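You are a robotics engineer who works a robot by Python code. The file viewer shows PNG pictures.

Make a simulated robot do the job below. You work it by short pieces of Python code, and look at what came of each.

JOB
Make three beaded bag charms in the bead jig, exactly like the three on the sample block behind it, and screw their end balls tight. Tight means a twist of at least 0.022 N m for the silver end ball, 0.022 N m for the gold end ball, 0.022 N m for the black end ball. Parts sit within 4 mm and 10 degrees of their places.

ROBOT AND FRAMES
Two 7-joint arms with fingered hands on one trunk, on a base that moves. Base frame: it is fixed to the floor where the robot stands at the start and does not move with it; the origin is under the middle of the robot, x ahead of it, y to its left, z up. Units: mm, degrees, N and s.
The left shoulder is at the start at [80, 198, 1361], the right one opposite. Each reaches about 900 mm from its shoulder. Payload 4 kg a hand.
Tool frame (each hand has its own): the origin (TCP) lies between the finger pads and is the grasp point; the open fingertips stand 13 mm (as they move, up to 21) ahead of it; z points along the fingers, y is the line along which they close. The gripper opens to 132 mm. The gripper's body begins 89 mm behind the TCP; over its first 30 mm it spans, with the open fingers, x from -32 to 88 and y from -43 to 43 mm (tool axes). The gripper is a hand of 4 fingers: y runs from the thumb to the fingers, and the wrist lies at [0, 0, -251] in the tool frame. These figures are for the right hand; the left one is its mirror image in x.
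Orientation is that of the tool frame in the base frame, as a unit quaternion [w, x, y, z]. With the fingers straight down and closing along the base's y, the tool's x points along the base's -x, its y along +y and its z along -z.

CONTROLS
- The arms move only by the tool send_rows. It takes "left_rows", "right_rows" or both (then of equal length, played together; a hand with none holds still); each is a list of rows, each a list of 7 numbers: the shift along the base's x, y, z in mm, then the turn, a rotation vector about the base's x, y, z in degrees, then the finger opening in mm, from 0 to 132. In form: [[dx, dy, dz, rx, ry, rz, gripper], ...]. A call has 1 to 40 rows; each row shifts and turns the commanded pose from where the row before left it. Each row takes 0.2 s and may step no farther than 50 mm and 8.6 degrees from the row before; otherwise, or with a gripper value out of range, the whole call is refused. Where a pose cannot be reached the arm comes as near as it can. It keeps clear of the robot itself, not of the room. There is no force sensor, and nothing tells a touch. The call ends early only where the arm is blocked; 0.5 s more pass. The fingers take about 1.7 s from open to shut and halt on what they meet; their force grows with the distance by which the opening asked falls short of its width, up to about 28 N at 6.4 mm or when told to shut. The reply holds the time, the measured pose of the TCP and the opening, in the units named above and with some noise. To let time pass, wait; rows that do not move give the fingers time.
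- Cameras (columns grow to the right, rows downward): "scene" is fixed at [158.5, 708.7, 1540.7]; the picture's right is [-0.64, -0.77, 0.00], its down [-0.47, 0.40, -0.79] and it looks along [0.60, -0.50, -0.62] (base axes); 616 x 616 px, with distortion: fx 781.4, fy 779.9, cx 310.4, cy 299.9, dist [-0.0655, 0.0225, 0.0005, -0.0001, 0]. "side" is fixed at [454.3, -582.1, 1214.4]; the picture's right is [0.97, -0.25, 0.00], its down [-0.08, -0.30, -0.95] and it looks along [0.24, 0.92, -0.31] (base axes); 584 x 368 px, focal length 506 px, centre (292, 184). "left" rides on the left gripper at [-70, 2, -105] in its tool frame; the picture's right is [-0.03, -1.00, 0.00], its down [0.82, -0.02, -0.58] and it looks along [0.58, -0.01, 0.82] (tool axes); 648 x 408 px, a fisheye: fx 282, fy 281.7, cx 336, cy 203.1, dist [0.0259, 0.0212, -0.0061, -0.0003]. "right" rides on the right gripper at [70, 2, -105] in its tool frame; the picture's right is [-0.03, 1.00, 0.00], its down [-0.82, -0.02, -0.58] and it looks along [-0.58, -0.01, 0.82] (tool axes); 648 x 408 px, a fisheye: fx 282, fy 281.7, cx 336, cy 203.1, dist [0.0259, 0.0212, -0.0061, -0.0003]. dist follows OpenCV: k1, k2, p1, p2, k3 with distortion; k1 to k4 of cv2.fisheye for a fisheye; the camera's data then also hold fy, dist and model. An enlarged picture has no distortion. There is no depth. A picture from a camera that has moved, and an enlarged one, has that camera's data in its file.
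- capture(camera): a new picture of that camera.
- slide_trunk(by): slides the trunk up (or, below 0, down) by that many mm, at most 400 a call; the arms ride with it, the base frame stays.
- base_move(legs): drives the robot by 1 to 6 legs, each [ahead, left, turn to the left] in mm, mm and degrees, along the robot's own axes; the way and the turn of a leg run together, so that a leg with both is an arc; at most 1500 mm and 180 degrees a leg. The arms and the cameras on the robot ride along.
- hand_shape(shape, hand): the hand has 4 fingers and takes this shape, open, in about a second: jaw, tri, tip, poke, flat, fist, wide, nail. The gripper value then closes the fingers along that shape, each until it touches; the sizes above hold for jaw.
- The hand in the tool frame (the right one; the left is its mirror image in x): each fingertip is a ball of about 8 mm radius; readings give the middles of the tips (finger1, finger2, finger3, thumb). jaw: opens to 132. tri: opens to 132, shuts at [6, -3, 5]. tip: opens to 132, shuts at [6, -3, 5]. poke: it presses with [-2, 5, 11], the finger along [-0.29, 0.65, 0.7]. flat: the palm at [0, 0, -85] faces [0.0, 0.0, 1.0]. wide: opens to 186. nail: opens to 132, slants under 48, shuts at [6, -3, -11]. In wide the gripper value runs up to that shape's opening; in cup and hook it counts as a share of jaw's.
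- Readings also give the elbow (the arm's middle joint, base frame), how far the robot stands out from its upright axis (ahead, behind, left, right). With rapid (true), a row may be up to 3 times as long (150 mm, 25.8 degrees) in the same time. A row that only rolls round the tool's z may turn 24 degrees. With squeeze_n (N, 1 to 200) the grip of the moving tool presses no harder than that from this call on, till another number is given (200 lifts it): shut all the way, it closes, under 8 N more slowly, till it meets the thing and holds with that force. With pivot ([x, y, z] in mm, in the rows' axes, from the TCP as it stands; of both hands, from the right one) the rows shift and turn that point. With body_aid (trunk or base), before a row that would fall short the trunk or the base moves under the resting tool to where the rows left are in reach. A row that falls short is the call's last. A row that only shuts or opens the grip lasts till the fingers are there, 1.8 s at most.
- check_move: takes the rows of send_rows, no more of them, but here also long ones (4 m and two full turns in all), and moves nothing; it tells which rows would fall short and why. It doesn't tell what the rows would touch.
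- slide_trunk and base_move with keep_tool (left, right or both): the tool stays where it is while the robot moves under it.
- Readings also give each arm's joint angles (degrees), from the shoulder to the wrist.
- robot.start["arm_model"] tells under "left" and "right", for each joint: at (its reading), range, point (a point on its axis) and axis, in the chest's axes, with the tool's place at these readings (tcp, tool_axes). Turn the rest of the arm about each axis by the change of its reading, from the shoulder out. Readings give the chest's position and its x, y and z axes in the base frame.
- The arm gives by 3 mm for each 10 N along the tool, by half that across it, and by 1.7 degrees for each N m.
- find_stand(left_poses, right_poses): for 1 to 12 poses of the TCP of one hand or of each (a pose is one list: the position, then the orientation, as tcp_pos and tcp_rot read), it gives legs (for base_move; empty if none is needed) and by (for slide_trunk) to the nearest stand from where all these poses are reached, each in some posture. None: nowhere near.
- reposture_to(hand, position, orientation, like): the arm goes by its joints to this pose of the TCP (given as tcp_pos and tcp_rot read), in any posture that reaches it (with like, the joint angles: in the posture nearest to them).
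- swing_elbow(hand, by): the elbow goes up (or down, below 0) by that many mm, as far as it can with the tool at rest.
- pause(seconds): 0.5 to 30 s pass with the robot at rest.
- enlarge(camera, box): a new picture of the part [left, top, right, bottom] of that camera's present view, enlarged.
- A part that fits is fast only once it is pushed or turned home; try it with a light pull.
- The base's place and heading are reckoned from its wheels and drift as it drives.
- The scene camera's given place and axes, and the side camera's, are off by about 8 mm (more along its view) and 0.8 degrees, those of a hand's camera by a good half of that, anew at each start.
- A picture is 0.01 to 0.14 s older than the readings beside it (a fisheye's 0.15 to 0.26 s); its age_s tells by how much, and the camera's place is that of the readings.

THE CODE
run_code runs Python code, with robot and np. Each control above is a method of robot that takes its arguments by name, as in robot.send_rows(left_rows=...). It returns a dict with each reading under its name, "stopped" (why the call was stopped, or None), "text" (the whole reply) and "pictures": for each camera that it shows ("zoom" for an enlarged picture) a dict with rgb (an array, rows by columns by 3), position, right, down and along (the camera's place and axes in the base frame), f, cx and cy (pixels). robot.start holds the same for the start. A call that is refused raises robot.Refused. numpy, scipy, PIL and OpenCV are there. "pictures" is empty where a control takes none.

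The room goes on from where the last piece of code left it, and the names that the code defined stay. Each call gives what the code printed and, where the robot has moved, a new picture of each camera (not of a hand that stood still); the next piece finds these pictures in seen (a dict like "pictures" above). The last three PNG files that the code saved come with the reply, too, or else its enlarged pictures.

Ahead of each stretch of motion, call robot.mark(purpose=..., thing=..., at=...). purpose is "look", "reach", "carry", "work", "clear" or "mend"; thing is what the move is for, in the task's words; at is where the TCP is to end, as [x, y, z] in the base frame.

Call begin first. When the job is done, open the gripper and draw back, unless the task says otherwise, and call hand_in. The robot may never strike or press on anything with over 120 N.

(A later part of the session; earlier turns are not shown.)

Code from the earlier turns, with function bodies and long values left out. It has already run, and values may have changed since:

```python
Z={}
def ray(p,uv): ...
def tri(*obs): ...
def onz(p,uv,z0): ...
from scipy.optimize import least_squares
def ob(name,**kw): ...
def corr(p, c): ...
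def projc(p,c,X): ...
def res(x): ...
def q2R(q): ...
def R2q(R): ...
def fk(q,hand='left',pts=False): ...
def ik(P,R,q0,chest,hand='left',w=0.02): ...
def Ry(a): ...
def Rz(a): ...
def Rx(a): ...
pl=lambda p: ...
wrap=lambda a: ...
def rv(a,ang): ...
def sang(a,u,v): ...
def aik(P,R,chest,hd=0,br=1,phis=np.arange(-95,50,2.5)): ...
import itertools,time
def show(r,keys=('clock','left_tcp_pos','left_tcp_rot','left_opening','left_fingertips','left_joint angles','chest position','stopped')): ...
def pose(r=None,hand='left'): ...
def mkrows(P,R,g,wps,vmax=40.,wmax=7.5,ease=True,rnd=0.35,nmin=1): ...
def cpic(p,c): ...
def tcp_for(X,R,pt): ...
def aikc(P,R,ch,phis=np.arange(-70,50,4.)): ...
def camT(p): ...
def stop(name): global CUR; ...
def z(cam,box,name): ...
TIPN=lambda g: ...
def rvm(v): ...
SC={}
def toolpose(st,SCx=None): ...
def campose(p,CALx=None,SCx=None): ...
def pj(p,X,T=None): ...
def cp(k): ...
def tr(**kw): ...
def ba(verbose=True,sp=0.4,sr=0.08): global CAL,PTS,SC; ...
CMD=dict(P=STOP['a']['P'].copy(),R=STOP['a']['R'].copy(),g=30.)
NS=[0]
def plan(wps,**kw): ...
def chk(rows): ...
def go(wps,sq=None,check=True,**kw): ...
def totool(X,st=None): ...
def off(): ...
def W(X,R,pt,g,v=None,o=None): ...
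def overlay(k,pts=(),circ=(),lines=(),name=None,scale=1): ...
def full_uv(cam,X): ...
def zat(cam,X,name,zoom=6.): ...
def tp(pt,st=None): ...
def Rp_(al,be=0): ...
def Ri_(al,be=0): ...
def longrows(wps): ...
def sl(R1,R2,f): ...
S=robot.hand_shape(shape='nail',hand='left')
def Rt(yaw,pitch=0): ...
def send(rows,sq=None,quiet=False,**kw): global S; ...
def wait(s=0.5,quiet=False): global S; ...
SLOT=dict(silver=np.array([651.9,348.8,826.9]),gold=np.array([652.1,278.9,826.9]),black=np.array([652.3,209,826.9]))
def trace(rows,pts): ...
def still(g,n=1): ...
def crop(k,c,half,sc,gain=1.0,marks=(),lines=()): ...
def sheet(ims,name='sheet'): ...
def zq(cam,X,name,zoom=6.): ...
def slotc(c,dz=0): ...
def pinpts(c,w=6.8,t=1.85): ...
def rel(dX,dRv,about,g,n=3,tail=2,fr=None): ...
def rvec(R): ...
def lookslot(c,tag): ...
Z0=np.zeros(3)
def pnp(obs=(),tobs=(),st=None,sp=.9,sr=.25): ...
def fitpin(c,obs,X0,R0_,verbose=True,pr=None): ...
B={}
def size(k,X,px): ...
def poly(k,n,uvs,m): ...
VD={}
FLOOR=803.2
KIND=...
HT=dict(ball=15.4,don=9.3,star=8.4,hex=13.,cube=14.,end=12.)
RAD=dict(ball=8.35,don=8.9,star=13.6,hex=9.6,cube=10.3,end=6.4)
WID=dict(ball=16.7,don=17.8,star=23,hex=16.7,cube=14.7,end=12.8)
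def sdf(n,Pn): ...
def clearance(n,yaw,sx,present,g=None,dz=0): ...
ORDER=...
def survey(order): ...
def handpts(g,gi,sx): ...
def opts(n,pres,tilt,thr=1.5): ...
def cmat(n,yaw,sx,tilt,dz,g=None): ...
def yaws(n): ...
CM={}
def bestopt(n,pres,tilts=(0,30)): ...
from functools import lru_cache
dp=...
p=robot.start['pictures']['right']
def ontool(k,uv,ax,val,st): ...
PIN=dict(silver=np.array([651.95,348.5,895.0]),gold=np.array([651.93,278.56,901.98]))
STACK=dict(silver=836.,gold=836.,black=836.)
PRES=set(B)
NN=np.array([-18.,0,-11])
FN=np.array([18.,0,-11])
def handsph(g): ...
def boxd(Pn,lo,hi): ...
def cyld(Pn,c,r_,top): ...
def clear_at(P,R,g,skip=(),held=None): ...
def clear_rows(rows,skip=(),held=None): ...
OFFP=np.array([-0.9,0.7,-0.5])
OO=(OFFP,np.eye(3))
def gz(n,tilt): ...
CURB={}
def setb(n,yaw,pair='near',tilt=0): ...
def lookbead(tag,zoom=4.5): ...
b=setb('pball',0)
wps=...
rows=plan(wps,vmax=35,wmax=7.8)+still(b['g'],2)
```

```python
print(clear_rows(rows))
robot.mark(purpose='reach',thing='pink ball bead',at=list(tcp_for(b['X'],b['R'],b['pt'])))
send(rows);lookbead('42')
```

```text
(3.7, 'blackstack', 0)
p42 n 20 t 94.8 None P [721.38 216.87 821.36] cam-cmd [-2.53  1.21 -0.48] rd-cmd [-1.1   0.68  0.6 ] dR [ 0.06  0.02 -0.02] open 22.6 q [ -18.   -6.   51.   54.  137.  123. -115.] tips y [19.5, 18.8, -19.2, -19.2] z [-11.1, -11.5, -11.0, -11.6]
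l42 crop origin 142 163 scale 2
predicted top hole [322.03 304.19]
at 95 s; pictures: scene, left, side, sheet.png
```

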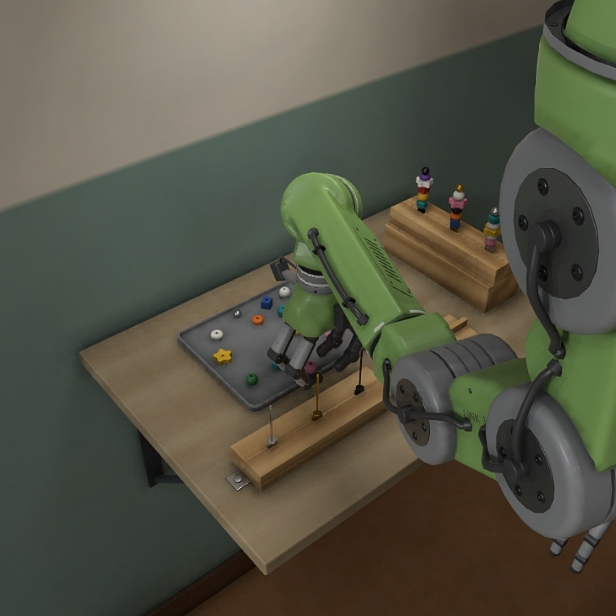

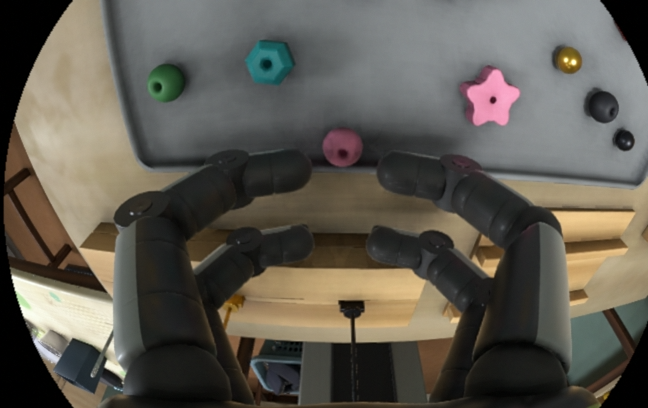

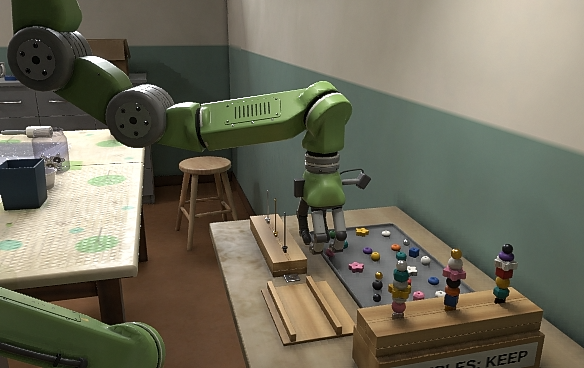

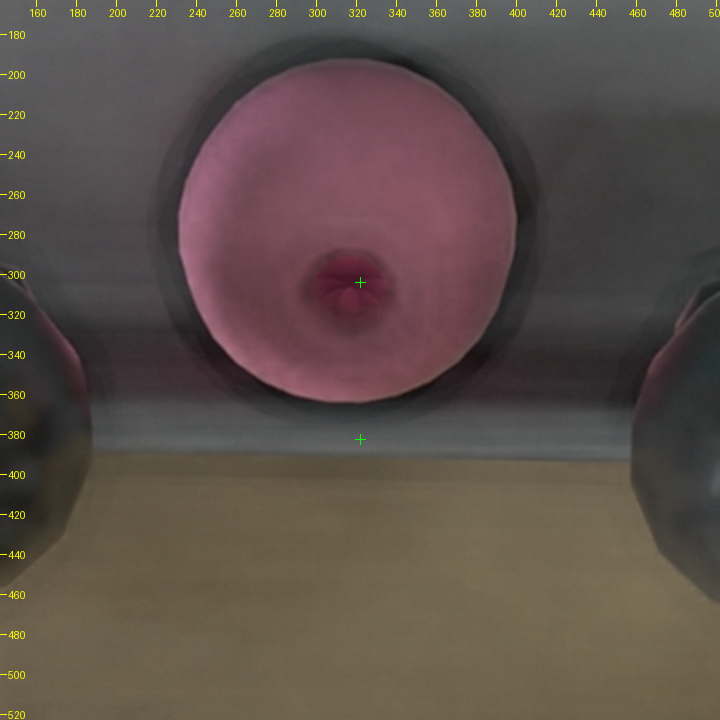

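```python
def descend(uv,tag,zref=None):
    b=CURB;n=b['n'];X=onz(cp('l'+tag),uv,zref or FLOOR+HT[KIND[n]]);print('seen at',X,'shift',X[:2]-B[n][:2])
    d=np.r_[X[:2],b['X'][2]]-tp(b['pt']);d[2]=b['X'][2]-(tp(b['pt'])[2]*.5+.5*(CMD['P']+OFFP+CMD['R']@b['pt'])[2]);print('move',d)
    return [list(np.r_[d[:2]*fx,d[2]*fz])+[0,0,0,b['g']] for fx,fz in((.6,.2),(.4,.35),(0,.3),(0,.15))]
def inhand(tag,show=True):
    X=tp(CURB['pt']);zq('left',X,'l'+tag,5);return crop('l'+tag,pj(Z['l'+tag],X),(150,130),2,1.3,marks=[X])
rows=descend((316,308.5),'42');gs=WID['ball']-3.5
send(rows+still(b['g'],1)+still(gs,4),sq=2)
i1=inhand('43')
robot.mark(purpose='carry',thing='pink ball bead',at=list(PIN['silver']+[0,0,-8]))
send([[0,0,d,0,0,0,gs] for d in(3,5,4,0,0)]);i2=inhand('44')
sheet([i1,i2])
```

```text
seen at [739.84 217.18 818.6 ] shift [-0.46  0.56]
move [  0.45   0.33 -20.28]
p43 n 9 t 98.0 None P [721.57 216.91 801.79] cam-cmd [-2.31  0.07  1.16] rd-cmd [-1.84  1.25  0.38] dR [ 0.05 -0.02  0.05] open 12.2 q [ -18.   -5.   47.   54.  140.  119. -113.] tips y [15.1, 11.5, -12.0, -15.0] z [-11.2, -11.8, -11.6, -10.7]
l43 crop origin 170 205 scale 2
p44 n 5 t 99.2 None P [722.51 218.4  813.22] cam-cmd [-1.82  1.65  0.33] rd-cmd [-0.44  2.65  0.08] dR [ 0.09  0.04 -0.04] open 12.5 q [ -18.   -5.   49.   54.  138.  121. -114.] tips y [15.1, 12.8, -12.3, -15.0] z [-11.2, -11.1, -10.6, -10.7]
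l44 crop origin 170 205 scale 2
at 99 s; pictures: scene, left, side, sheet.png
```

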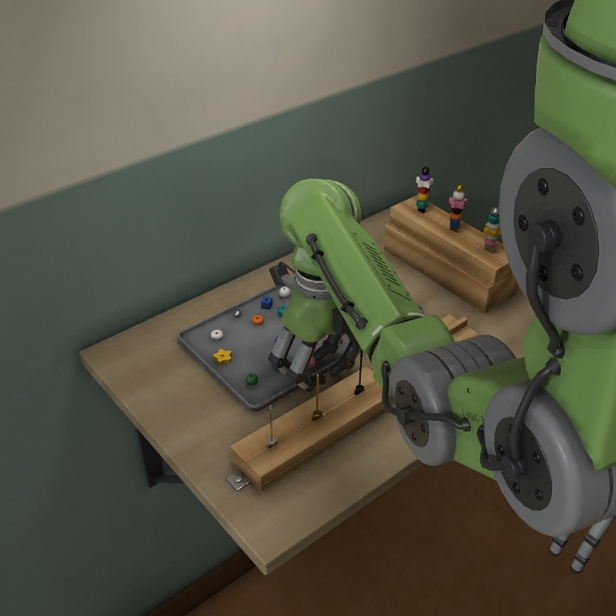

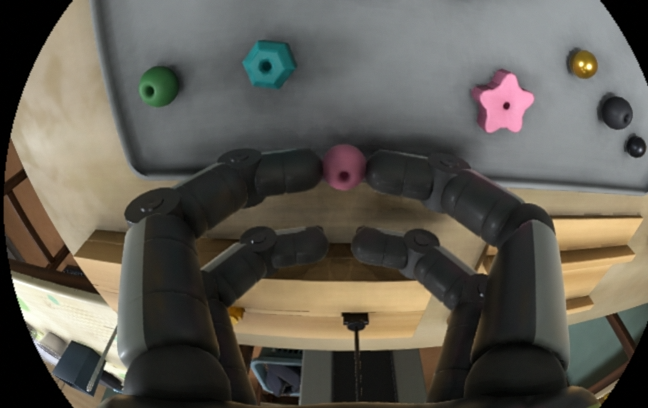

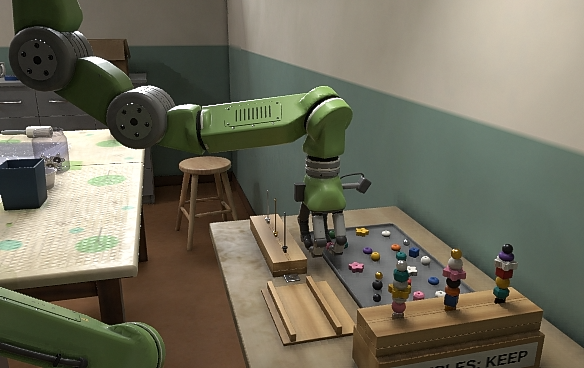

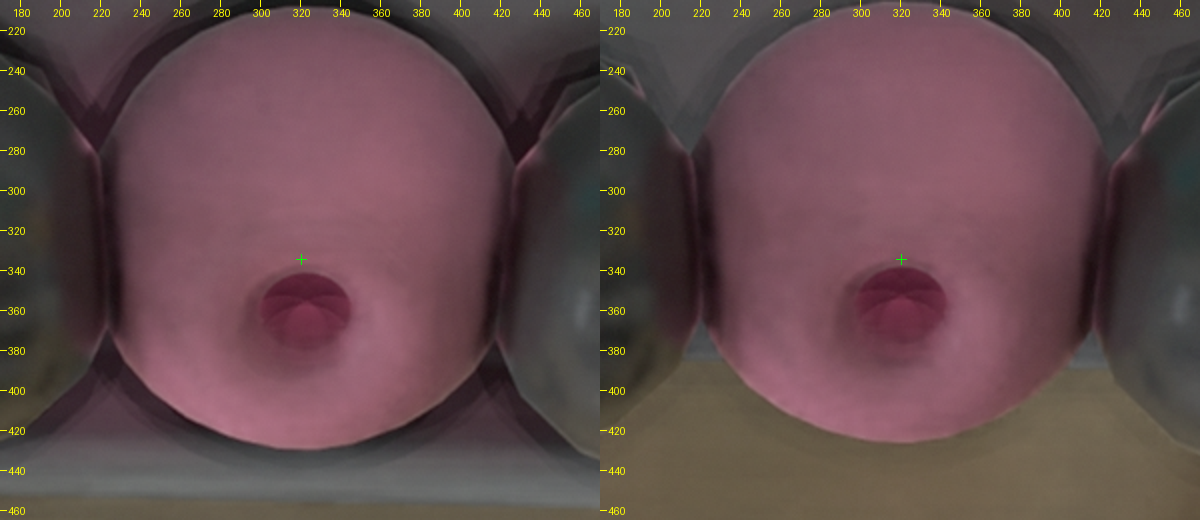

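```python
wait(1.5);i3=inhand('45');sheet([i3])
for k in('l43','l44','l45'):print(Z[k]['cx'],Z[k]['cy'],Z[k]['f'])
```

```text
p45 t 100.7 P [722.51 218.37 813.22] open 12.5 tips y [15.1, 12.8, -12.3, -15.0] z [-11.2, -11.1, -10.6, -10.7]
l45 crop origin 170 205 scale 2
280.0 487.9 1335.6
280.0 487.9 1335.6
280.0 487.9 1335.6
at 101 s; pictures: scene, side, sheet.png
```

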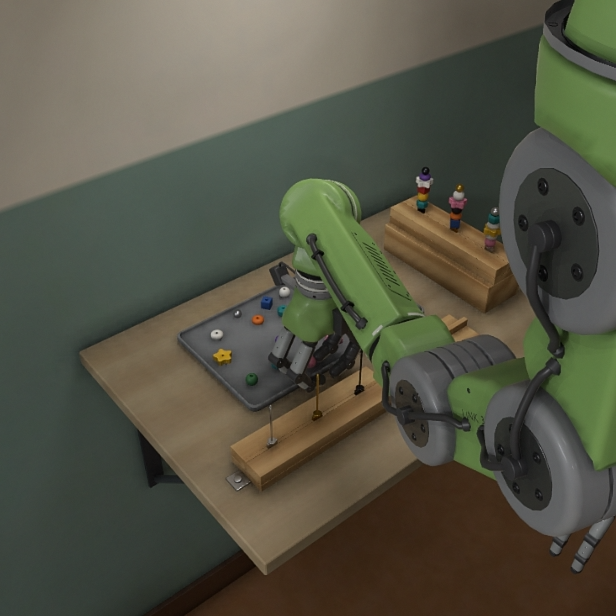

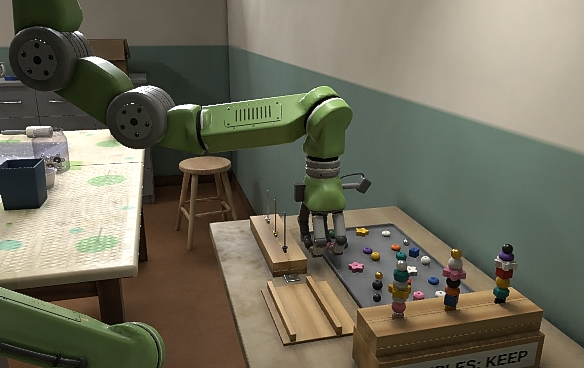

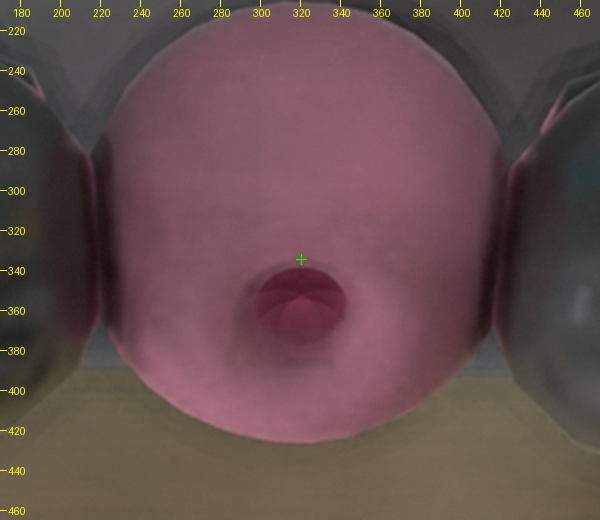

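```python
def carry(pin,yawj=77,dzc=None,gap=5.,tag=None,extra=(),go_=True):
    b=CURB;k=KIND[b['n']];h=HT[k];g=CMD['g']
    dzc=b['X'][2]+.7-(FLOOR+h/2) if dzc is None else dzc
    b['c']=b['pt']+b['R'].T@np.array([0,0,-dzc]);b['pin']=pin;PRES.discard(b['n'])
    Rj=Rt(yawj,b['tilt']);b['Rj']=Rj;tgt=PIN[pin]+[0,0,h/2+gap];X0=CMD['P']+OFFP+CMD['R']@b['c'];y0=b['yaw']
    Ry_=lambda f:Rt(y0+(yawj-y0)*f,b['tilt'])
    mid=X0*.45+tgt*.55;mid[0]=max(mid[0],722);mid[2]=max(tgt[2]+18,925)
    wps=[W(X0+[0,0,32],Ry_(0.03),b['c'],g,o=OO)]+list(extra)+[W(mid,Ry_(.68),b['c'],g,o=OO),W(tgt+[6,0,20],Ry_(.98),b['c'],g,o=OO),W(tgt,Rj,b['c'],g,14,o=OO)]
    rows=plan(wps,vmax=32,wmax=7.8)+still(g,2);c=clear_rows(rows[2:] and rows,held=np.r_[b['c'],RAD[k] if k!='star' else 9],skip=(pin+'pin',));print('rows',len(rows),'clear',c)
    if not go_: return rows
    assert chk(rows) and (c[0]>3 or c[2]<2)
    send(rows);lookpin(tag)
def lookpin(tag,hand=True):
    b=CURB;T=PIN[b['pin']];h=HT[KIND[b['n']]];C=tp(b['c']);top=C+[0,0,h/2];mid=(C+T)/2+[0,0,1]
    zq('side',T+[0,0,8],'d'+tag);zq('scene',T+[0,0,8],'s'+tag)
    ims=[crop('d'+tag,pj(Z['d'+tag],mid),(40,52),5,1.3,marks=[T,top]),crop('s'+tag,pj(Z['s'+tag],mid),(64,86),3,1.3,marks=[T,top,T-[0,0,12]])]
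    if hand: zq('left',C,'l'+tag,3.2);ims.append(crop('l'+tag,pj(Z['l'+tag],mid-[0,0,5]),(85,130),2,1.3,marks=[T,top]))
    sheet(ims);print('pred top: side',pj(Z['d'+tag],top),'scene',pj(Z['s'+tag],top),' tip: side',pj(Z['d'+tag],T),'scene',pj(Z['s'+tag],T))
carry('silver',dzc=1.9,tag='46')
```

```text
rows 16 clear (14.7, 'jig', 0)
p46 n 16 t 104.0 None P [646.82 332.97 899.43] cam-cmd [-3.46  2.68  0.55] rd-cmd [-0.5   2.74  0.1 ] dR [-0.01  0.17 -0.31] open 12.5 q [ -3. -33.  71.  73. 122. 146. -69.] tips y [15.1, 12.8, -12.3, -15.0] z [-11.2, -11.1, -10.6, -10.7]
d46 crop origin 251 131 scale 5
s46 crop origin 241 226 scale 3
l46 crop origin 236 182 scale 2
pred top: side [288.19 142.75] scene [300.06 265.64]  tip: side [292.99 205.98] scene [308.46 336.46]
at 104 s; pictures: scene, left, side, sheet.png
```

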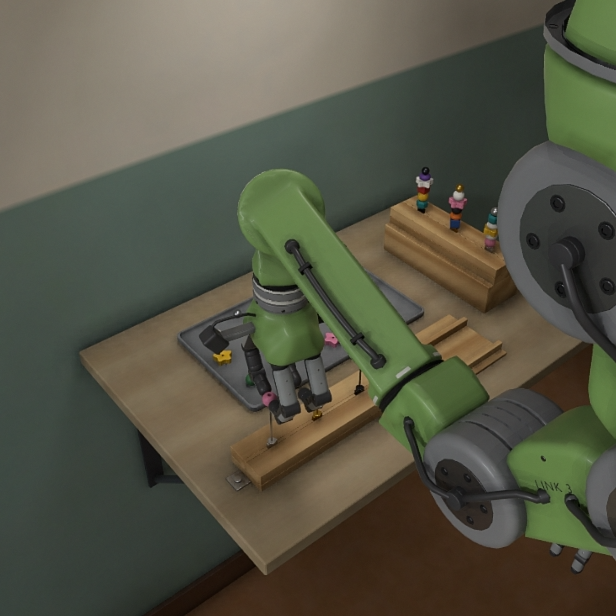

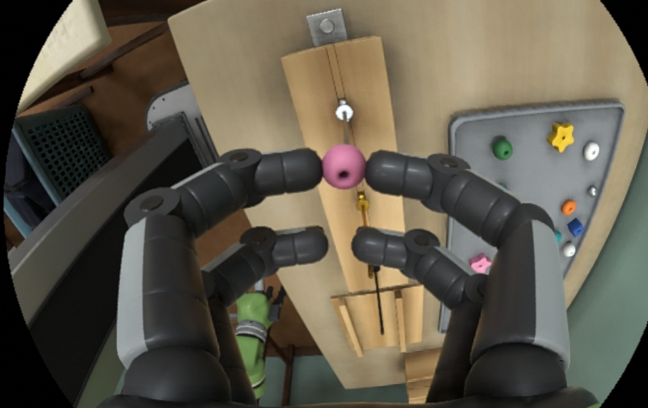

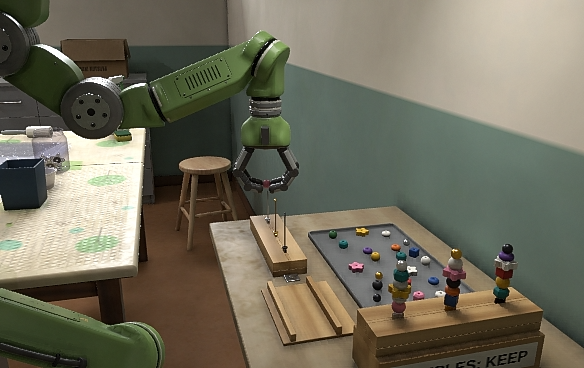

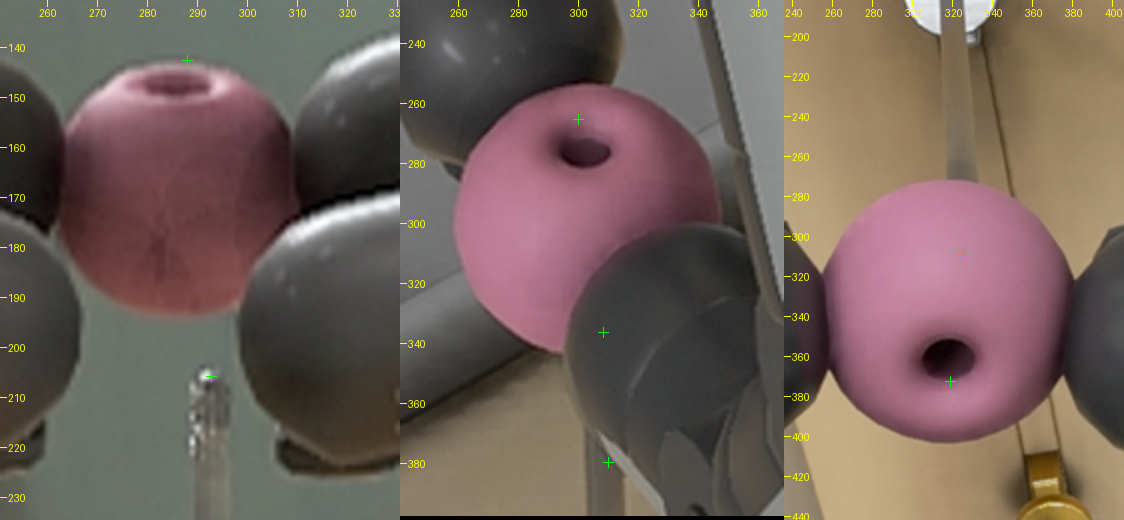

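```python
def solve(tag,dt,st_,tip=None,shaft=None,dc=None,sc=None):
    b=CURB;h=HT[KIND[b['n']]];d,s='d'+tag,'s'+tag;T=PIN[b['pin']]
    if tip is not None:
        def res(x):
            r=list(pj(Z[d],x)-tip)
            if shaft is not None:
                base=SLOT[b['pin']]+[0,0,-10];a,e=pj(Z[s],x),pj(Z[s],base);r.append(a[0]+(e[0]-a[0])*(shaft[1]-a[1])/(e[1]-a[1])-shaft[0])
            return np.r_[r,(x-T)/[1.5,1.5,.4]]
        T=T+least_squares(lambda y:res(T+y),np.zeros(3),method='lm').x;PIN[b['pin']]=T
    top,e=tr(**{d:dt,s:st_});ax=np.array([0,0,1.]);bot=top-ax*h
    if dc is not None:
        C,e2=tr(**{d:dc,s:sc});ax=(top-C)/np.linalg.norm(top-C);bot=C-ax*h/2;e=e+e2+[round(float(np.linalg.norm(top-C)),1)]
    b['bot']=bot;b['ax']=ax;print('tip',T,'bottom-tip',bot-T,'tilt deg',np.degrees(ax[:2]),'err',e);return bot-T
def nudge(off_,gap=1.,tag=None,rot=None):
    d=np.array([0,0,gap])-off_;g=CMD['g']
    if rot is not None: rows=rel(d,rot,CURB['bot'],g,n=2)
    else: rows=[[d[0],d[1],d[2]*.6,0,0,0,g],[0,0,d[2]*.4,0,0,0,g]]+still(g,2)
    send(rows);CURB['c']=totool(CURB['bot']+d+[0,0,HT[KIND[CURB['n']]]/2]);lookpin(tag,hand=False)
o=solve('46',(285.7,147.3),(301.3,274.5),(292.6,205.3),(309,380),(286.7,168.5),(302.8,298.3))
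nudge(o,tag='47')
```

```text
tip [651.89 348.81 895.08] bottom-tip [-1.07  1.11  4.8 ] tilt deg [-2.29  3.41] err [0.0, 0.0, 0.2, 0.2, 7.1]
p47 n 4 t 104.9 None P [649.08 330.72 896.12] cam-cmd [-1.6   1.49  0.65] rd-cmd [0.03 1.65 1.  ] dR [0.   0.19 0.16] open 12.5 q [ -4. -32.  70.  73. 122. 146. -68.] tips y [15.1, 12.8, -12.3, -15.0] z [-11.2, -11.1, -10.6, -10.7]
d47 crop origin 252 138 scale 5
s47 crop origin 245 232 scale 3
pred top: side [292.09 157.86] scene [307.88 276.66]  tip: side [292.62 205.47] scene [310.22 337.11]
at 105 s; pictures: scene, left, side, sheet.png
```

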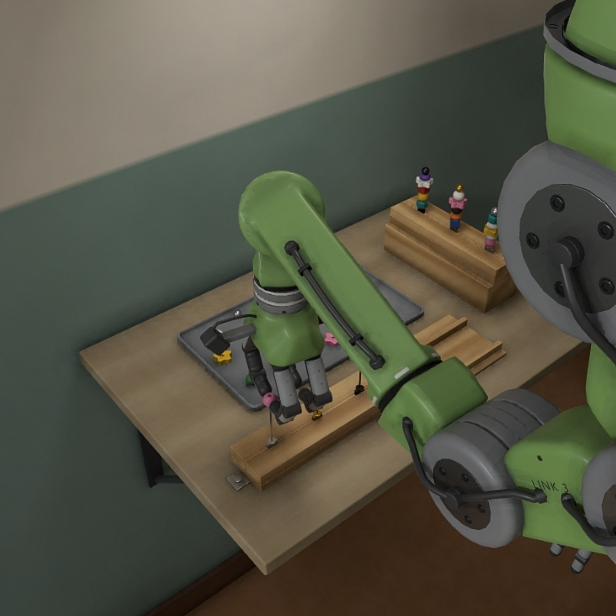

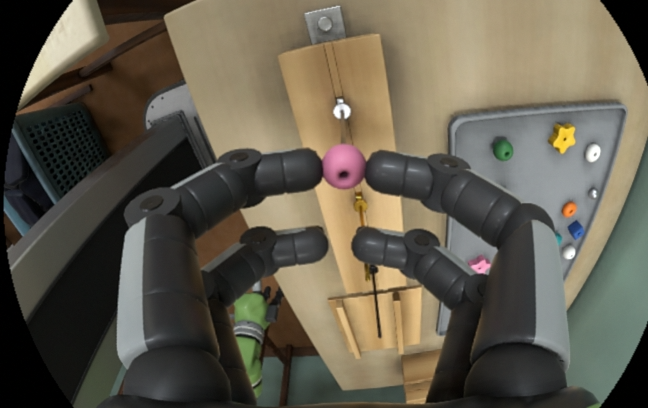

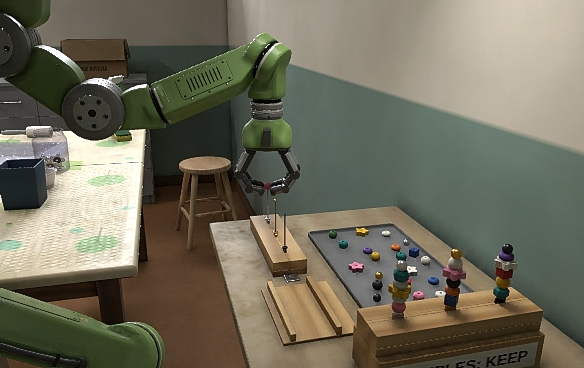

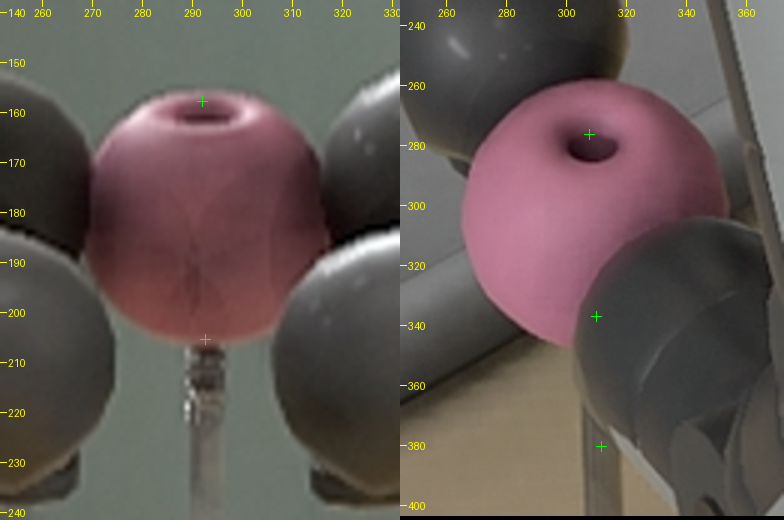

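```python
def thread(off_,depth=10.,tag=None):
    g=CMD['g'];dz=off_[2]+depth
    zs=np.array([.06,.14,.25,.33,.22])*dz
    rows=[[-off_[0]*fx,-off_[1]*fx,-zz,0,0,0,g] for fx,zz in zip((1,0,0,0,0),zs)]+still(g,2)
    send(rows);lookpin(tag)
o=solve('47',(292.5,160),(308,278.5),None,None,(293.4,181),(309.3,302.5))
thread(o*[.8,.8,1],10,'48')
```

```text
tip [651.89 348.81 895.08] bottom-tip [ 0.65 -0.82  0.98] tilt deg [-2.04  2.75] err [0.0, 0.0, 0.1, 0.1, 7.1]
p48 n 7 t 106.4 None P [648.03 332.34 883.39] cam-cmd [-2.09  1.98 -0.55] rd-cmd [-0.55  3.1  -1.32] dR [-0.03  0.13  0.14] open 12.5 q [ -3. -31.  67.  74. 124. 143. -66.] tips y [15.1, 12.8, -12.3, -15.0] z [-11.2, -11.1, -10.6, -10.7]
d48 crop origin 251 156 scale 5
s48 crop origin 245 258 scale 3
l48 crop origin 240 211 scale 2
pred top: side [288.32 193.63] scene [306.24 330.81]  tip: side [292.62 205.47] scene [310.22 337.11]
at 106 s; pictures: scene, left, side, sheet.png
```

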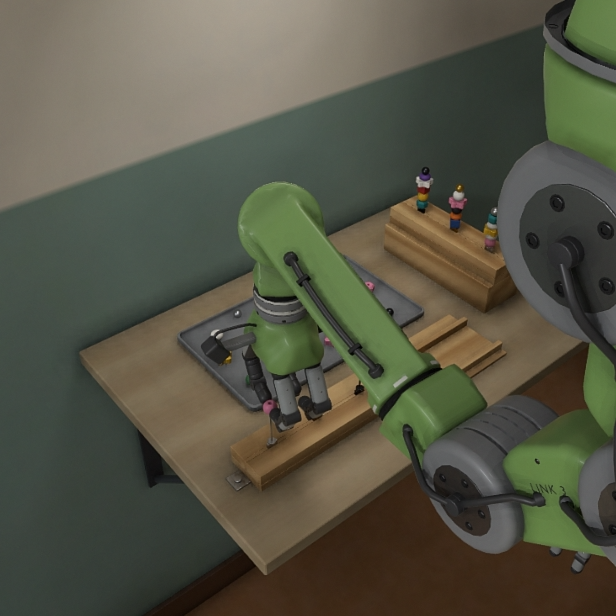

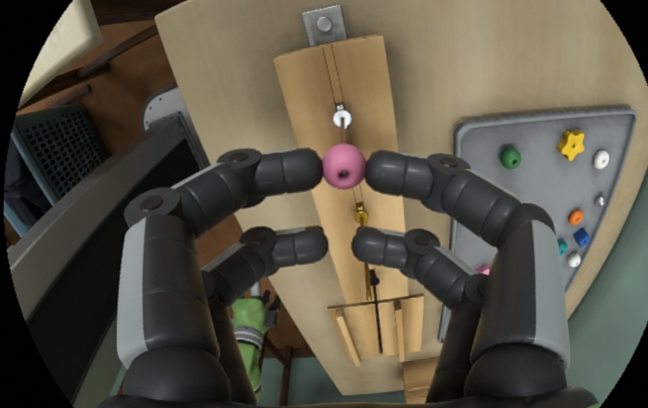

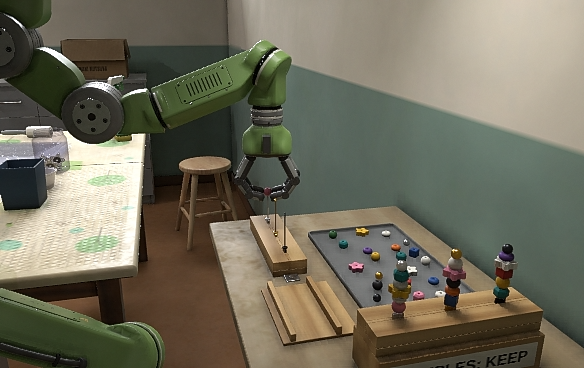

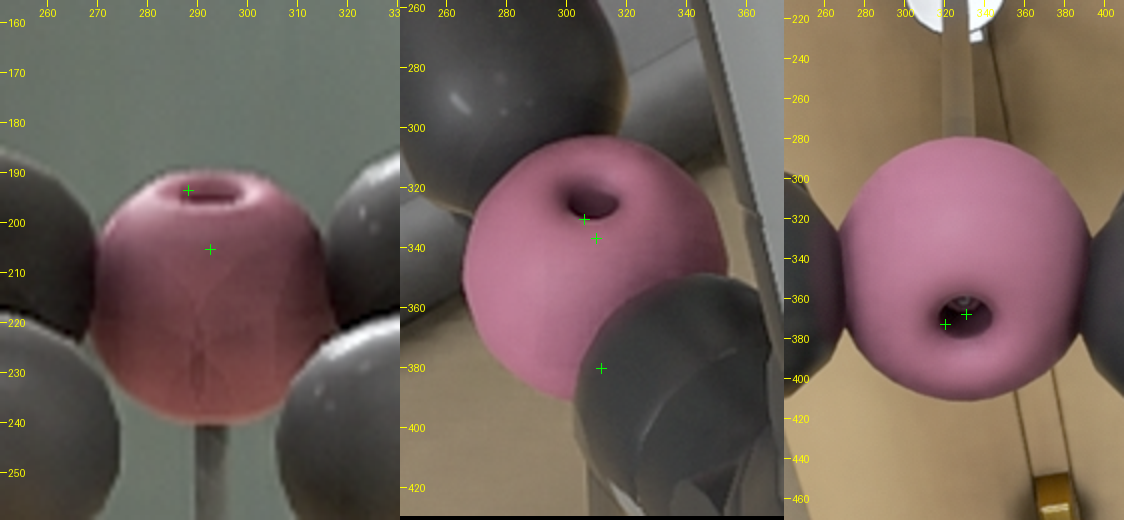

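```python
PL_=[((878.6,276,811),105,NN,0),((859,34.7,811),185,NN,0),((834,296,811),107,NN,0),((898,226.6,811),0,NN,0),((868,211,811),75,NN,0),((850,119,811),1,NN,0),((759,50,811),180,NN,0),((889,180,814),127,FN,30),((893,143,814),10,FN,30),
     ((652,348.5,935),77,NN,0),((652,209,940),77,NN,0),((652,348.5,900),200,NN,0),((652,209,905),0,NN,0),((652,348.5,925),77,FN,30),((652,209,925),77,FN,30)]
out=[]
for bx,by,cz in itertools.product([231,270,290,310,330],[70,100,125,150],[1260,1290,1322,1350]):
    ms=[aikc(tcp_for(X,Rt(y,t),pt),Rt(y,t),np.array([bx,by,cz]),phis=np.arange(-40,44,3.))[0] for X,y,pt,t in PL_]
    out.append((round(min(ms),1),bx,by,cz,np.round(ms).astype(int)))
out.sort(key=lambda a:-a[0])
for o_ in out[:8]+[a for a in out if a[1:4]==(231,150,1322)]:print(*o_)
```

```text
8.4 330 70 1322 [26 21 29 26 29 29 29 26 26  9  9  9 16 27  8]
2.9 330 70 1290 [32 26 36 32 32 36 36 29 29  6  5  9  8 18  3]
2.2 310 70 1290 [29 24 36 29 32 32 36 19 27  8  6 11 10 19  2]
-4.4 330 100 1290 [32 24 36 32 32 32 36 26 29  5  6 14  8 13 -4]
-4.6 330 125 1290 [32 24 36 32 32 32 32 19 31  4  6 13 10 12 -5]
-6.6 310 70 1260 [36 29 36 35 36 36 36 29 30 -4 -7  8  7 16 -4]
-9.2 330 70 1260 [36 32 36 35 36 36 36 20 30 -3 -5  8  3 13 -9]
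-10.1 330 100 1260 [ 36  29  36  36  36  36  36  24  33  -4  -6   8   5   8 -10]
-99 231 150 1322 [ 12 -99  21  12  13  15  17 -99  24  17  19  29  25  25  17]
at 106 s; pictures: none, as the robot has not moved
```

```python
PL2=PL_[:7]+PL_[9:13]+[((652,348.5,925),77,FN,18),((652,209,925),77,FN,18)]
out=[]
for bx,by,cz in itertools.product([250,270,290,310],[70,90,110,130],[1290,1322,1350]):
    ms=[aikc(tcp_for(X,Rt(y,t),pt),Rt(y,t),np.array([bx,by,cz]),phis=np.arange(-40,44,2.))[0] for X,y,pt,t in PL2]
    out.append((round(min(ms),1),bx,by,cz,np.round(ms).astype(int)))
out.sort(key=lambda a:-a[0])
for o_ in out[:6]:print(*o_)
def tryopts(n,gone,tilts=(0,12,20)):
    pres=set(B)-set(gone)-{n}
    for t in tilts:
        L_=[]
        for y in yaws(n)[::2 if KIND[n]=='ball' else 1]:
            c=cmat(n,y,1,t,gz(n,t)-FLOOR-8.2);m=min((v,k) for k,v in c.items() if k in pres or k=='rim');L_.append((round(y),round(m[0],1),m[1]))
        print(n,'far pair, tilt',t,[l for l in L_ if l[1]>1.5] or max(L_,key=lambda l:l[1]))
g1=['pball','wdon1','ystar','wdon2']
tryopts('teal1',g1);tryopts('teal2',g1);tryopts('bcube',g1+['teal1']);g2=g1+['teal1','bcube','orange','silver'];tryopts('kball',g2);tryopts('teal2',g2);g3=g2+['kball','teal2'];tryopts('yball',g3,(0,));tryopts('wball',g3+['yball','pstar'],(0,12));tryopts('red',g3+['yball','pstar','wball','gold'],(0,12))
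```

```text
15.3 290 90 1322 [23 16 28 23 25 26 28 16 15 15 22 24 16]
14.6 310 90 1350 [21 15 25 21 23 23 25 18 20 16 24 27 20]
14.2 310 70 1350 [21 16 25 21 23 23 25 14 18 16 24 22 22]
14.1 310 90 1322 [25 18 30 24 26 28 28 14 16 14 18 23 16]
13.6 310 110 1322 [25 17 30 24 26 26 28 14 16 18 19 20 14]
13.4 270 70 1322 [21 13 26 21 23 25 26 16 16 16 24 23 19]
teal1 far pair, tilt 0 (329, -8.0, 'wball')
teal1 far pair, tilt 12 (209, -2.3, 'yball')
teal1 far pair, tilt 20 (149, 1.4, 'yball')
teal2 far pair, tilt 0 (24, 0.8, 'green')
teal2 far pair, tilt 12 [(24, 2.8, 'green'), (264, 7.1, 'purple'), (324, 3.0, 'purple')]
teal2 far pair, tilt 20 [(24, 3.6, 'green'), (84, 2.3, 'green'), (144, 4.5, 'green'), (264, 7.7, 'rim'), (324, 8.5, 'purple')]
bcube far pair, tilt 0 (217, -0.8, 'orange')
bcube far pair, tilt 12 (127, 0.5, 'orange')
bcube far pair, tilt 20 [(127, 5.0, 'orange')]
kball far pair, tilt 0 (120, 1.4, 'rim')
kball far pair, tilt 12 [(110, 2.1, 'red'), (120, 7.0, 'gold'), (130, 2.9, 'black'), (180, 4.2, 'gold'), (190, 6.1, 'black'), (200, 2.0, 'black'), (290, 1.9, 'black')]
kball far pair, tilt 20 [(50, 1.6, 'gold'), (60, 1.7, 'red'), (120, 6.5, 'black'), (130, 1.7, 'black'), (180, 3.0, 'gold'), (190, 7.9, 'gold'), (200, 5.2, 'black'), (210, 1.9, 'black'), (230, 1.8, 'black'), (290, 5.2, 'black'), (300, 3.4, 'red')]
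teal2 far pair, tilt 0 (24, 0.8, 'green')
teal2 far pair, tilt 12 [(24, 2.8, 'green'), (264, 7.1, 'purple'), (324, 3.0, 'purple')]
teal2 far pair, tilt 20 [(24, 3.6, 'green'), (84, 2.3, 'green'), (144, 4.5, 'green'), (264, 7.7, 'rim'), (324, 8.5, 'purple')]
yball far pair, tilt 0 [(280, 1.6, 'pstar'), (320, 2.7, 'pstar'), (330, 2.4, 'purple')]
wball far pair, tilt 0 (140, 1.0, 'wstar')
wball far pair, tilt 12 [(0, 6.2, 'rim'), (10, 5.5, 'rim'), (20, 5.5, 'rim'), (30, 5.6, 'rim'), (40, 5.6, 'rim'), (50, 5.2, 'rim'), (60, 3.7, 'rim'), (70, 2.8, 'rim'), (80, 2.3, 'rim'), (90, 2.2, 'rim'), (140, 3.2, 'wstar'), (150, 5.4, 'wstar'), (160, 2.4, 'wstar'), (200, 1.6, 'wstar'), (210, 1.7, 'wstar'), (220, 1.6, 'wstar'), (260, 2.3, 'rim'), (270, 2.2, 'rim'), (280, 2.3, 'wstar'), (320, 1.6, 'wstar'), (330, 5.0, 'wstar'), (340, 5.5, 'rim'), (350, 5.5, 'rim')]
red far pair, tilt 0 (148, 1.4, 'wstar')
red far pair, tilt 12 [(58, 3.1, 'wstar'), (148, 1.9, 'wstar'), (328, 1.9, 'wstar')]
at 106 s; pictures: none, as the robot has not moved
```

```python
DRR=np.eye(3);DRT=np.zeros(3)   # reported frame -> my world frame
def tow(P,R): return DRR@P+DRT,DRR@R
def record():
    NS[0]+=1;st=stop('p%d'%NS[0]);st['raw']=(st['P'].copy(),st['R'].copy(),pose()[0]);st['cmd']=(CMD['P'].copy(),CMD['R'].copy())
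    st['P'],st['R']=tow((st['P']+pose()[0])/2,st['R']);return st
def rot_rows(rows): return [[float(v) for v in np.r_[DRR.T@np.array(r_[:3],float),DRR.T@np.array(r_[3:6],float),r_[6]]] for r_ in rows]
def send(rows,sq=None,quiet=False,pivot=None):
    global S
    kw={}
    if sq is not None: kw['squeeze_n']=sq
    if pivot is not None: kw['pivot']=[float(v) for v in DRR.T@pivot]
    S=robot.send_rows(left_rows=rot_rows(rows),**kw)
    pv=None if pivot is None else CMD['R'].T@np.array(pivot)
    for r_ in rows:
        Rn=rvm(r_[3:6])@CMD['R'];CMD['P']=CMD['P']+r_[:3]
        if pv is not None: CMD['P']=CMD['P']+CMD['R']@pv-Rn@pv
        CMD['R']=Rn;CMD['g']=r_[6]
    st=record()
    if not quiet or S['stopped']:
        print(CUR,'n',len(rows),'t',S['clock'],S['stopped'],'P',st['P'],'P-cmd',st['P']-CMD['P'],'dR',rvec(st['R']@CMD['R'].T),'q',np.round(S['left_joint angles']),'tips y',[t[1] for t in S['left_fingertips']])
    if 'short' in S['text']: print(S['text'][:400])
    return S
def wait(s=0.5):
    global S
    S=robot.pause(seconds=s);record();print(CUR,'t',S['clock'],'tips y',[t[1] for t in S['left_fingertips']])
def chk(rows):
    t=robot.check_move(left_rows=rot_rows(rows))['text'].split('\n')[0]
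    if 'every row' not in t: print('CHECK:',t[:400])
    return 'every row' in t
NAME=dict(pball='pink ball bead',wdon1='white donut bead',wdon2='white donut bead',ystar='yellow star bead',teal1='teal hexagon bead',teal2='teal hexagon bead',bcube='blue cube bead',orange='orange donut bead',kball='black ball bead',pstar='pink star bead',wball='white ball bead',yball='yellow ball bead',red='red cube bead',wstar='white star bead',purple='purple donut bead',silver='silver end ball',gold='gold end ball',black='black end ball')
def release():
    b=CURB;g=WID[KIND[b['n']]]+7;robot.mark(purpose='clear',thing=NAME[b['n']],at=list(CMD['P']+[0,0,30]))
    send(still(g,2),sq=200,quiet=True);STACK[b['pin']]+=HT[KIND[b['n']]];return g
g=release()
send(plan([(CMD['P']+[0,0,25],CMD['R'],g),(CMD['P']+[15,0,48],Rz(4)@CMD['R'],g)],vmax=25),quiet=True)
b=setb('wdon1',105);robot.mark(purpose='reach',thing=NAME['wdon1'],at=list(tcp_for(b['X'],b['R'],b['pt'])))
r0=np.array(S['robot x, y, heading']);Pb,Rb=toolpose(CUR)
S=robot.base_move(legs=[[59,-60,0]]);r1=np.array(S['robot x, y, heading']);st=record();print(r0,r1,S['stopped'],st['P'],S['chest position'])
Q=Rz(rvec(st['R']@Rb.T)[2]);CMD['P']=CMD['P']+st['P']-Pb;CMD['R']=Q@CMD['R'];print(rvec(Q))
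def hover(tag,via=None,h=20,go_=True,lift=0):
    b=CURB;X0=CMD['P']+OFFP+CMD['R']@b['pt'];y0=np.degrees(np.arctan2(-CMD['R'][1,0],-CMD['R'][0,0]));y0=y0+360*(y0<-70)
    t0=np.degrees(np.arcsin(-CMD['R'][2,0]));Rm=lambda f:Rt(y0+(b['yaw']-y0)*f,t0+(b['tilt']-t0)*f);wps=[]
    if lift: wps.append((CMD['P']+[0,0,lift],CMD['R'],CMD['g'],22))
    if X0[0]<700:
        m=X0*.5+b['X']*.5;m[0]=max(m[0],725);m[2]=max(X0[2]+lift*.8,915);wps.append(W(m,Rm(.45),b['pt'],b['g'],o=OO))
    wps+=list(via or [])+[W(b['X']+[0,0,h+30],Rm(.97),b['pt'],b['g'],o=OO),W(b['X']+[0,0,h],b['R'],b['pt'],b['g'],20,o=OO)]
    rows=plan(wps,vmax=36,wmax=8)+still(b['g'],2);c=clear_rows(rows);print('rows',len(rows),'clear',c)
    if not go_:return rows
    assert chk(rows) and (c[0]>2.5 or c[2]<2)
    robot.mark(purpose='reach',thing=NAME[b['n']],at=list(tcp_for(b['X'],b['R'],b['pt'])))
    send(rows);lookbead(tag)
def lookbead(tag,zoom=3.):
    n=CURB['n'];top=np.r_[B[n][:2],FLOOR+HT[KIND[n]]];k='l'+tag
    zq('left',top,k,zoom);sheet([crop(k,pj(Z[k],top)+[0,10],(125,105),3,1.2,marks=[top,tp(CURB['pt'])])]);print('predicted top hole',pj(Z[k],top))
hover('52')
z('left',[150,0,550,200],'l52w');
```

```text
[230.8 152.1   0.4] [290.6  89.7   0.4] None [724.22 270.71 931.61] [293.8, 88.6, 1321.1]
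[0.   0.   0.05]
rows 10 clear (15.7, 'wdon1', 7)
p52 n 10 t 113.5 None P [880.51 260.91 819.72] P-cmd [-3.64  2.85 -0.98] dR [-0.09  0.2  -0.45] q [ -4.  19.  30.  46. 141. 117. -22.] tips y [20.0, 19.7, -20.5, -20.3]
l52 crop origin 191 257 scale 3
predicted top hole [315.52 351.9 ]
at 113 s; pictures: scene, right, left, side, sheet.png, l52w.png
```

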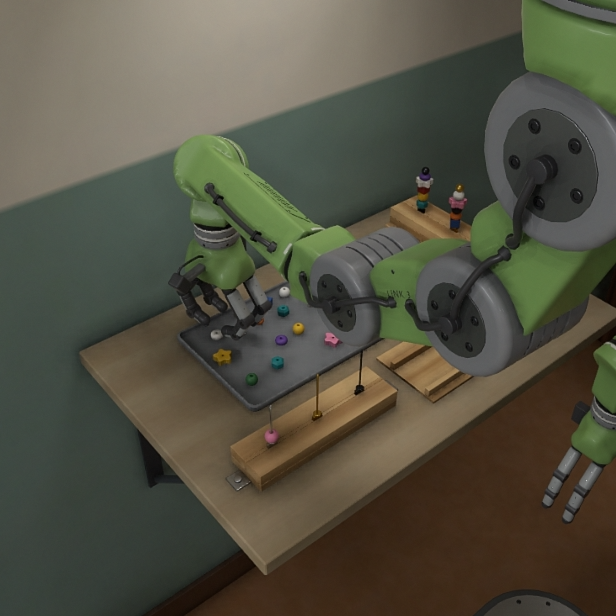

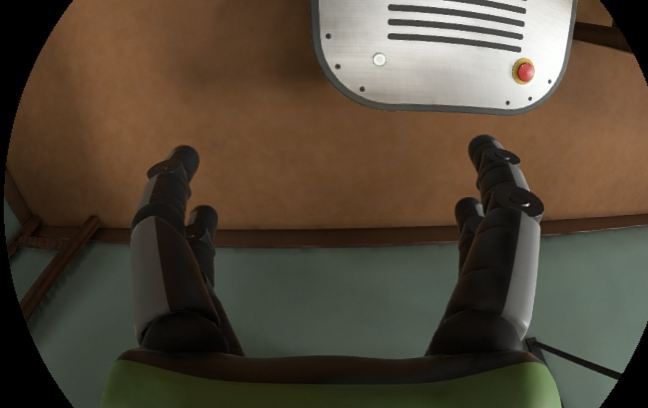

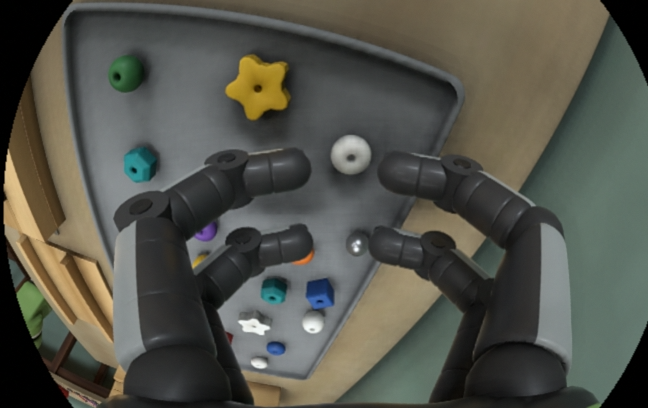

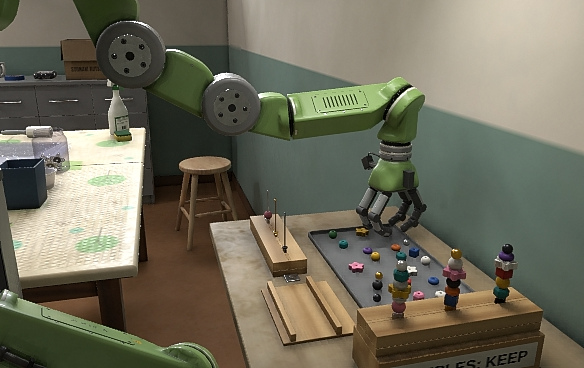

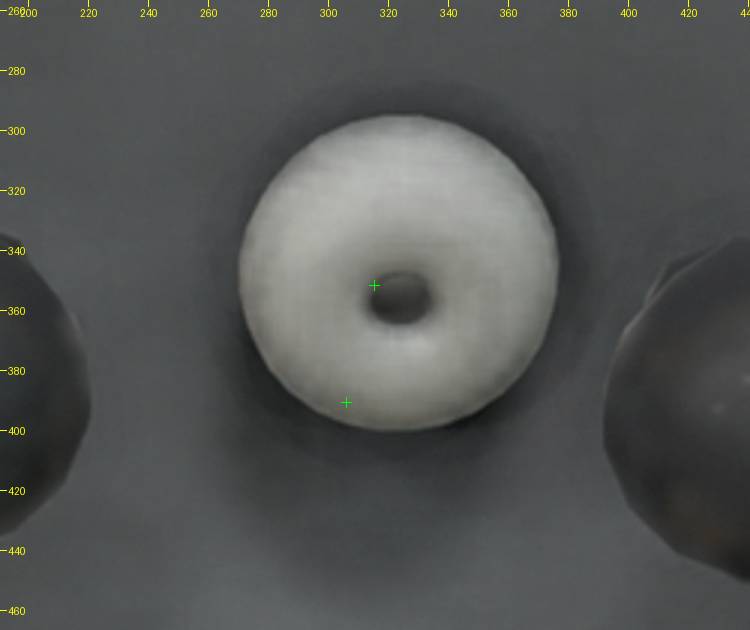

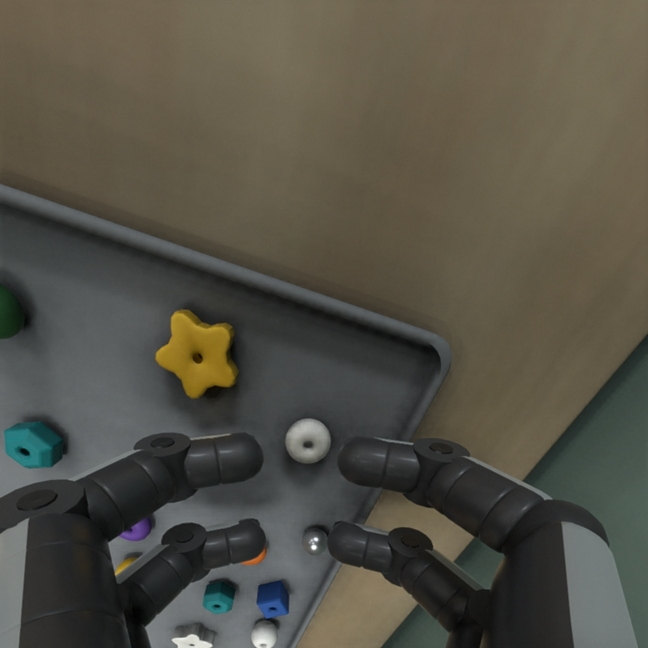

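```python
pnp([('l52w',B['ystar'],(198,358)),('l52w',B['teal2'],(24,452)),('l52w',B['silver'],(315,540)),('l52w',B['bcube'],(272,607)),('l52w',B['teal1'],(218,603)),('l52w',B['wball'],(264,634)),('l52',B['wdon1'],(323.5,347.3))],sp=1.5,sr=.3)
tips=[tp([x,s*19.9,-11]) for x in(-18,18) for s in(1,-1)]
zq('side',tp([0,0,-8]),'d52');overlay('d52',circ=[(t,7.8) for t in tips])
```

```text
corr [-1.89  1.27  0.76 -0.14 -0.07  0.11] res [-0.4 -0.4  0.4 -0.4  0.1 -0.2  0.5  0.4 -0.9  1.7  0.8 -0.2 -0.2 -0. ] P [878.63 262.18 820.47] P-cmd [-5.53  4.11 -0.23] dR [-0.22  0.13 -0.35]
at 113 s; pictures: d52.png
```

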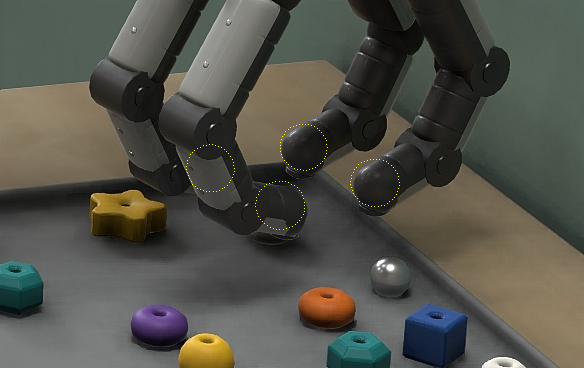

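```python
DRT=np.array([-1.5,1.0,0.]);CMD['P']=CMD['P']+[-4.0,2.8,0];SC[CUR][2]-=.3
def descend(uv,tag,zref=None,extra=0.,shift=(0,0)):
    b=CURB;n=b['n'];X=onz(cp('l'+tag),uv,zref or FLOOR+HT[KIND[n]]);print('seen at',X,'shift',X[:2]-B[n][:2])
    d=np.r_[X[:2]+shift,b['X'][2]]-tp(b['pt']);zc=tp(b['pt'])[2] if CUR in SC else tp(b['pt'])[2]*.5+.5*(CMD['P']+OFFP+CMD['R']@b['pt'])[2]
    d[2]=b['X'][2]-zc-extra;print('move',d)
    return [list(np.r_[d[:2]*fx,d[2]*fz])+[0,0,0,b['g']] for fx,fz in((.7,.15),(.3,.35),(0,.32),(0,.18))]
def inhand(tag):
    X=tp(CURB['pt']);zq('left',X,'l'+tag,3);return crop('l'+tag,pj(Z['l'+tag],X),(110,95),2,1.3,marks=[X])
def grasp(uv,tag,pin,zref=None,extra=.6,shift=(0,0),sq=2,under=3.5):
    b=CURB;gs=WID[KIND[b['n']]]-under
    send(descend(uv,tag,zref,extra,shift)+still(b['g'],1)+still(gs,3),sq=sq);i1=inhand(tag+'a')
    robot.mark(purpose='carry',thing=NAME[b['n']],at=list(PIN[pin]+[0,0,-8]))
    send([[0,0,d,0,0,0,gs] for d in(3,5,4,0,0)]);sheet([i1,inhand(tag+'b')])
grasp((323.5,347.3),'52','silver',zref=807.9)
```

```text
seen at [878.59 276.3  807.9 ] shift [-0.01  0.15]
move [  4.49  -3.33 -20.51]
p53 n 8 t 115.9 None P [883.75 258.8  803.08] P-cmd [-0.89  1.27  2.89] dR [-0.17 -0.18 -0.38] q [ -4.  22.  26.  45. 144. 112. -18.] tips y [14.3, 14.1, -15.1, -15.0]
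l52a crop origin 210 247 scale 2
p54 n 5 t 117.0 None P [882.59 258.2  811.57] P-cmd [-2.05  0.67 -0.62] dR [ 0.    0.2  -0.41] q [ -4.  21.  27.  45. 142. 115. -20.] tips y [14.3, 13.9, -14.3, -15.6]
l52b crop origin 210 247 scale 2
at 117 s; pictures: scene, left, side, sheet.png
```

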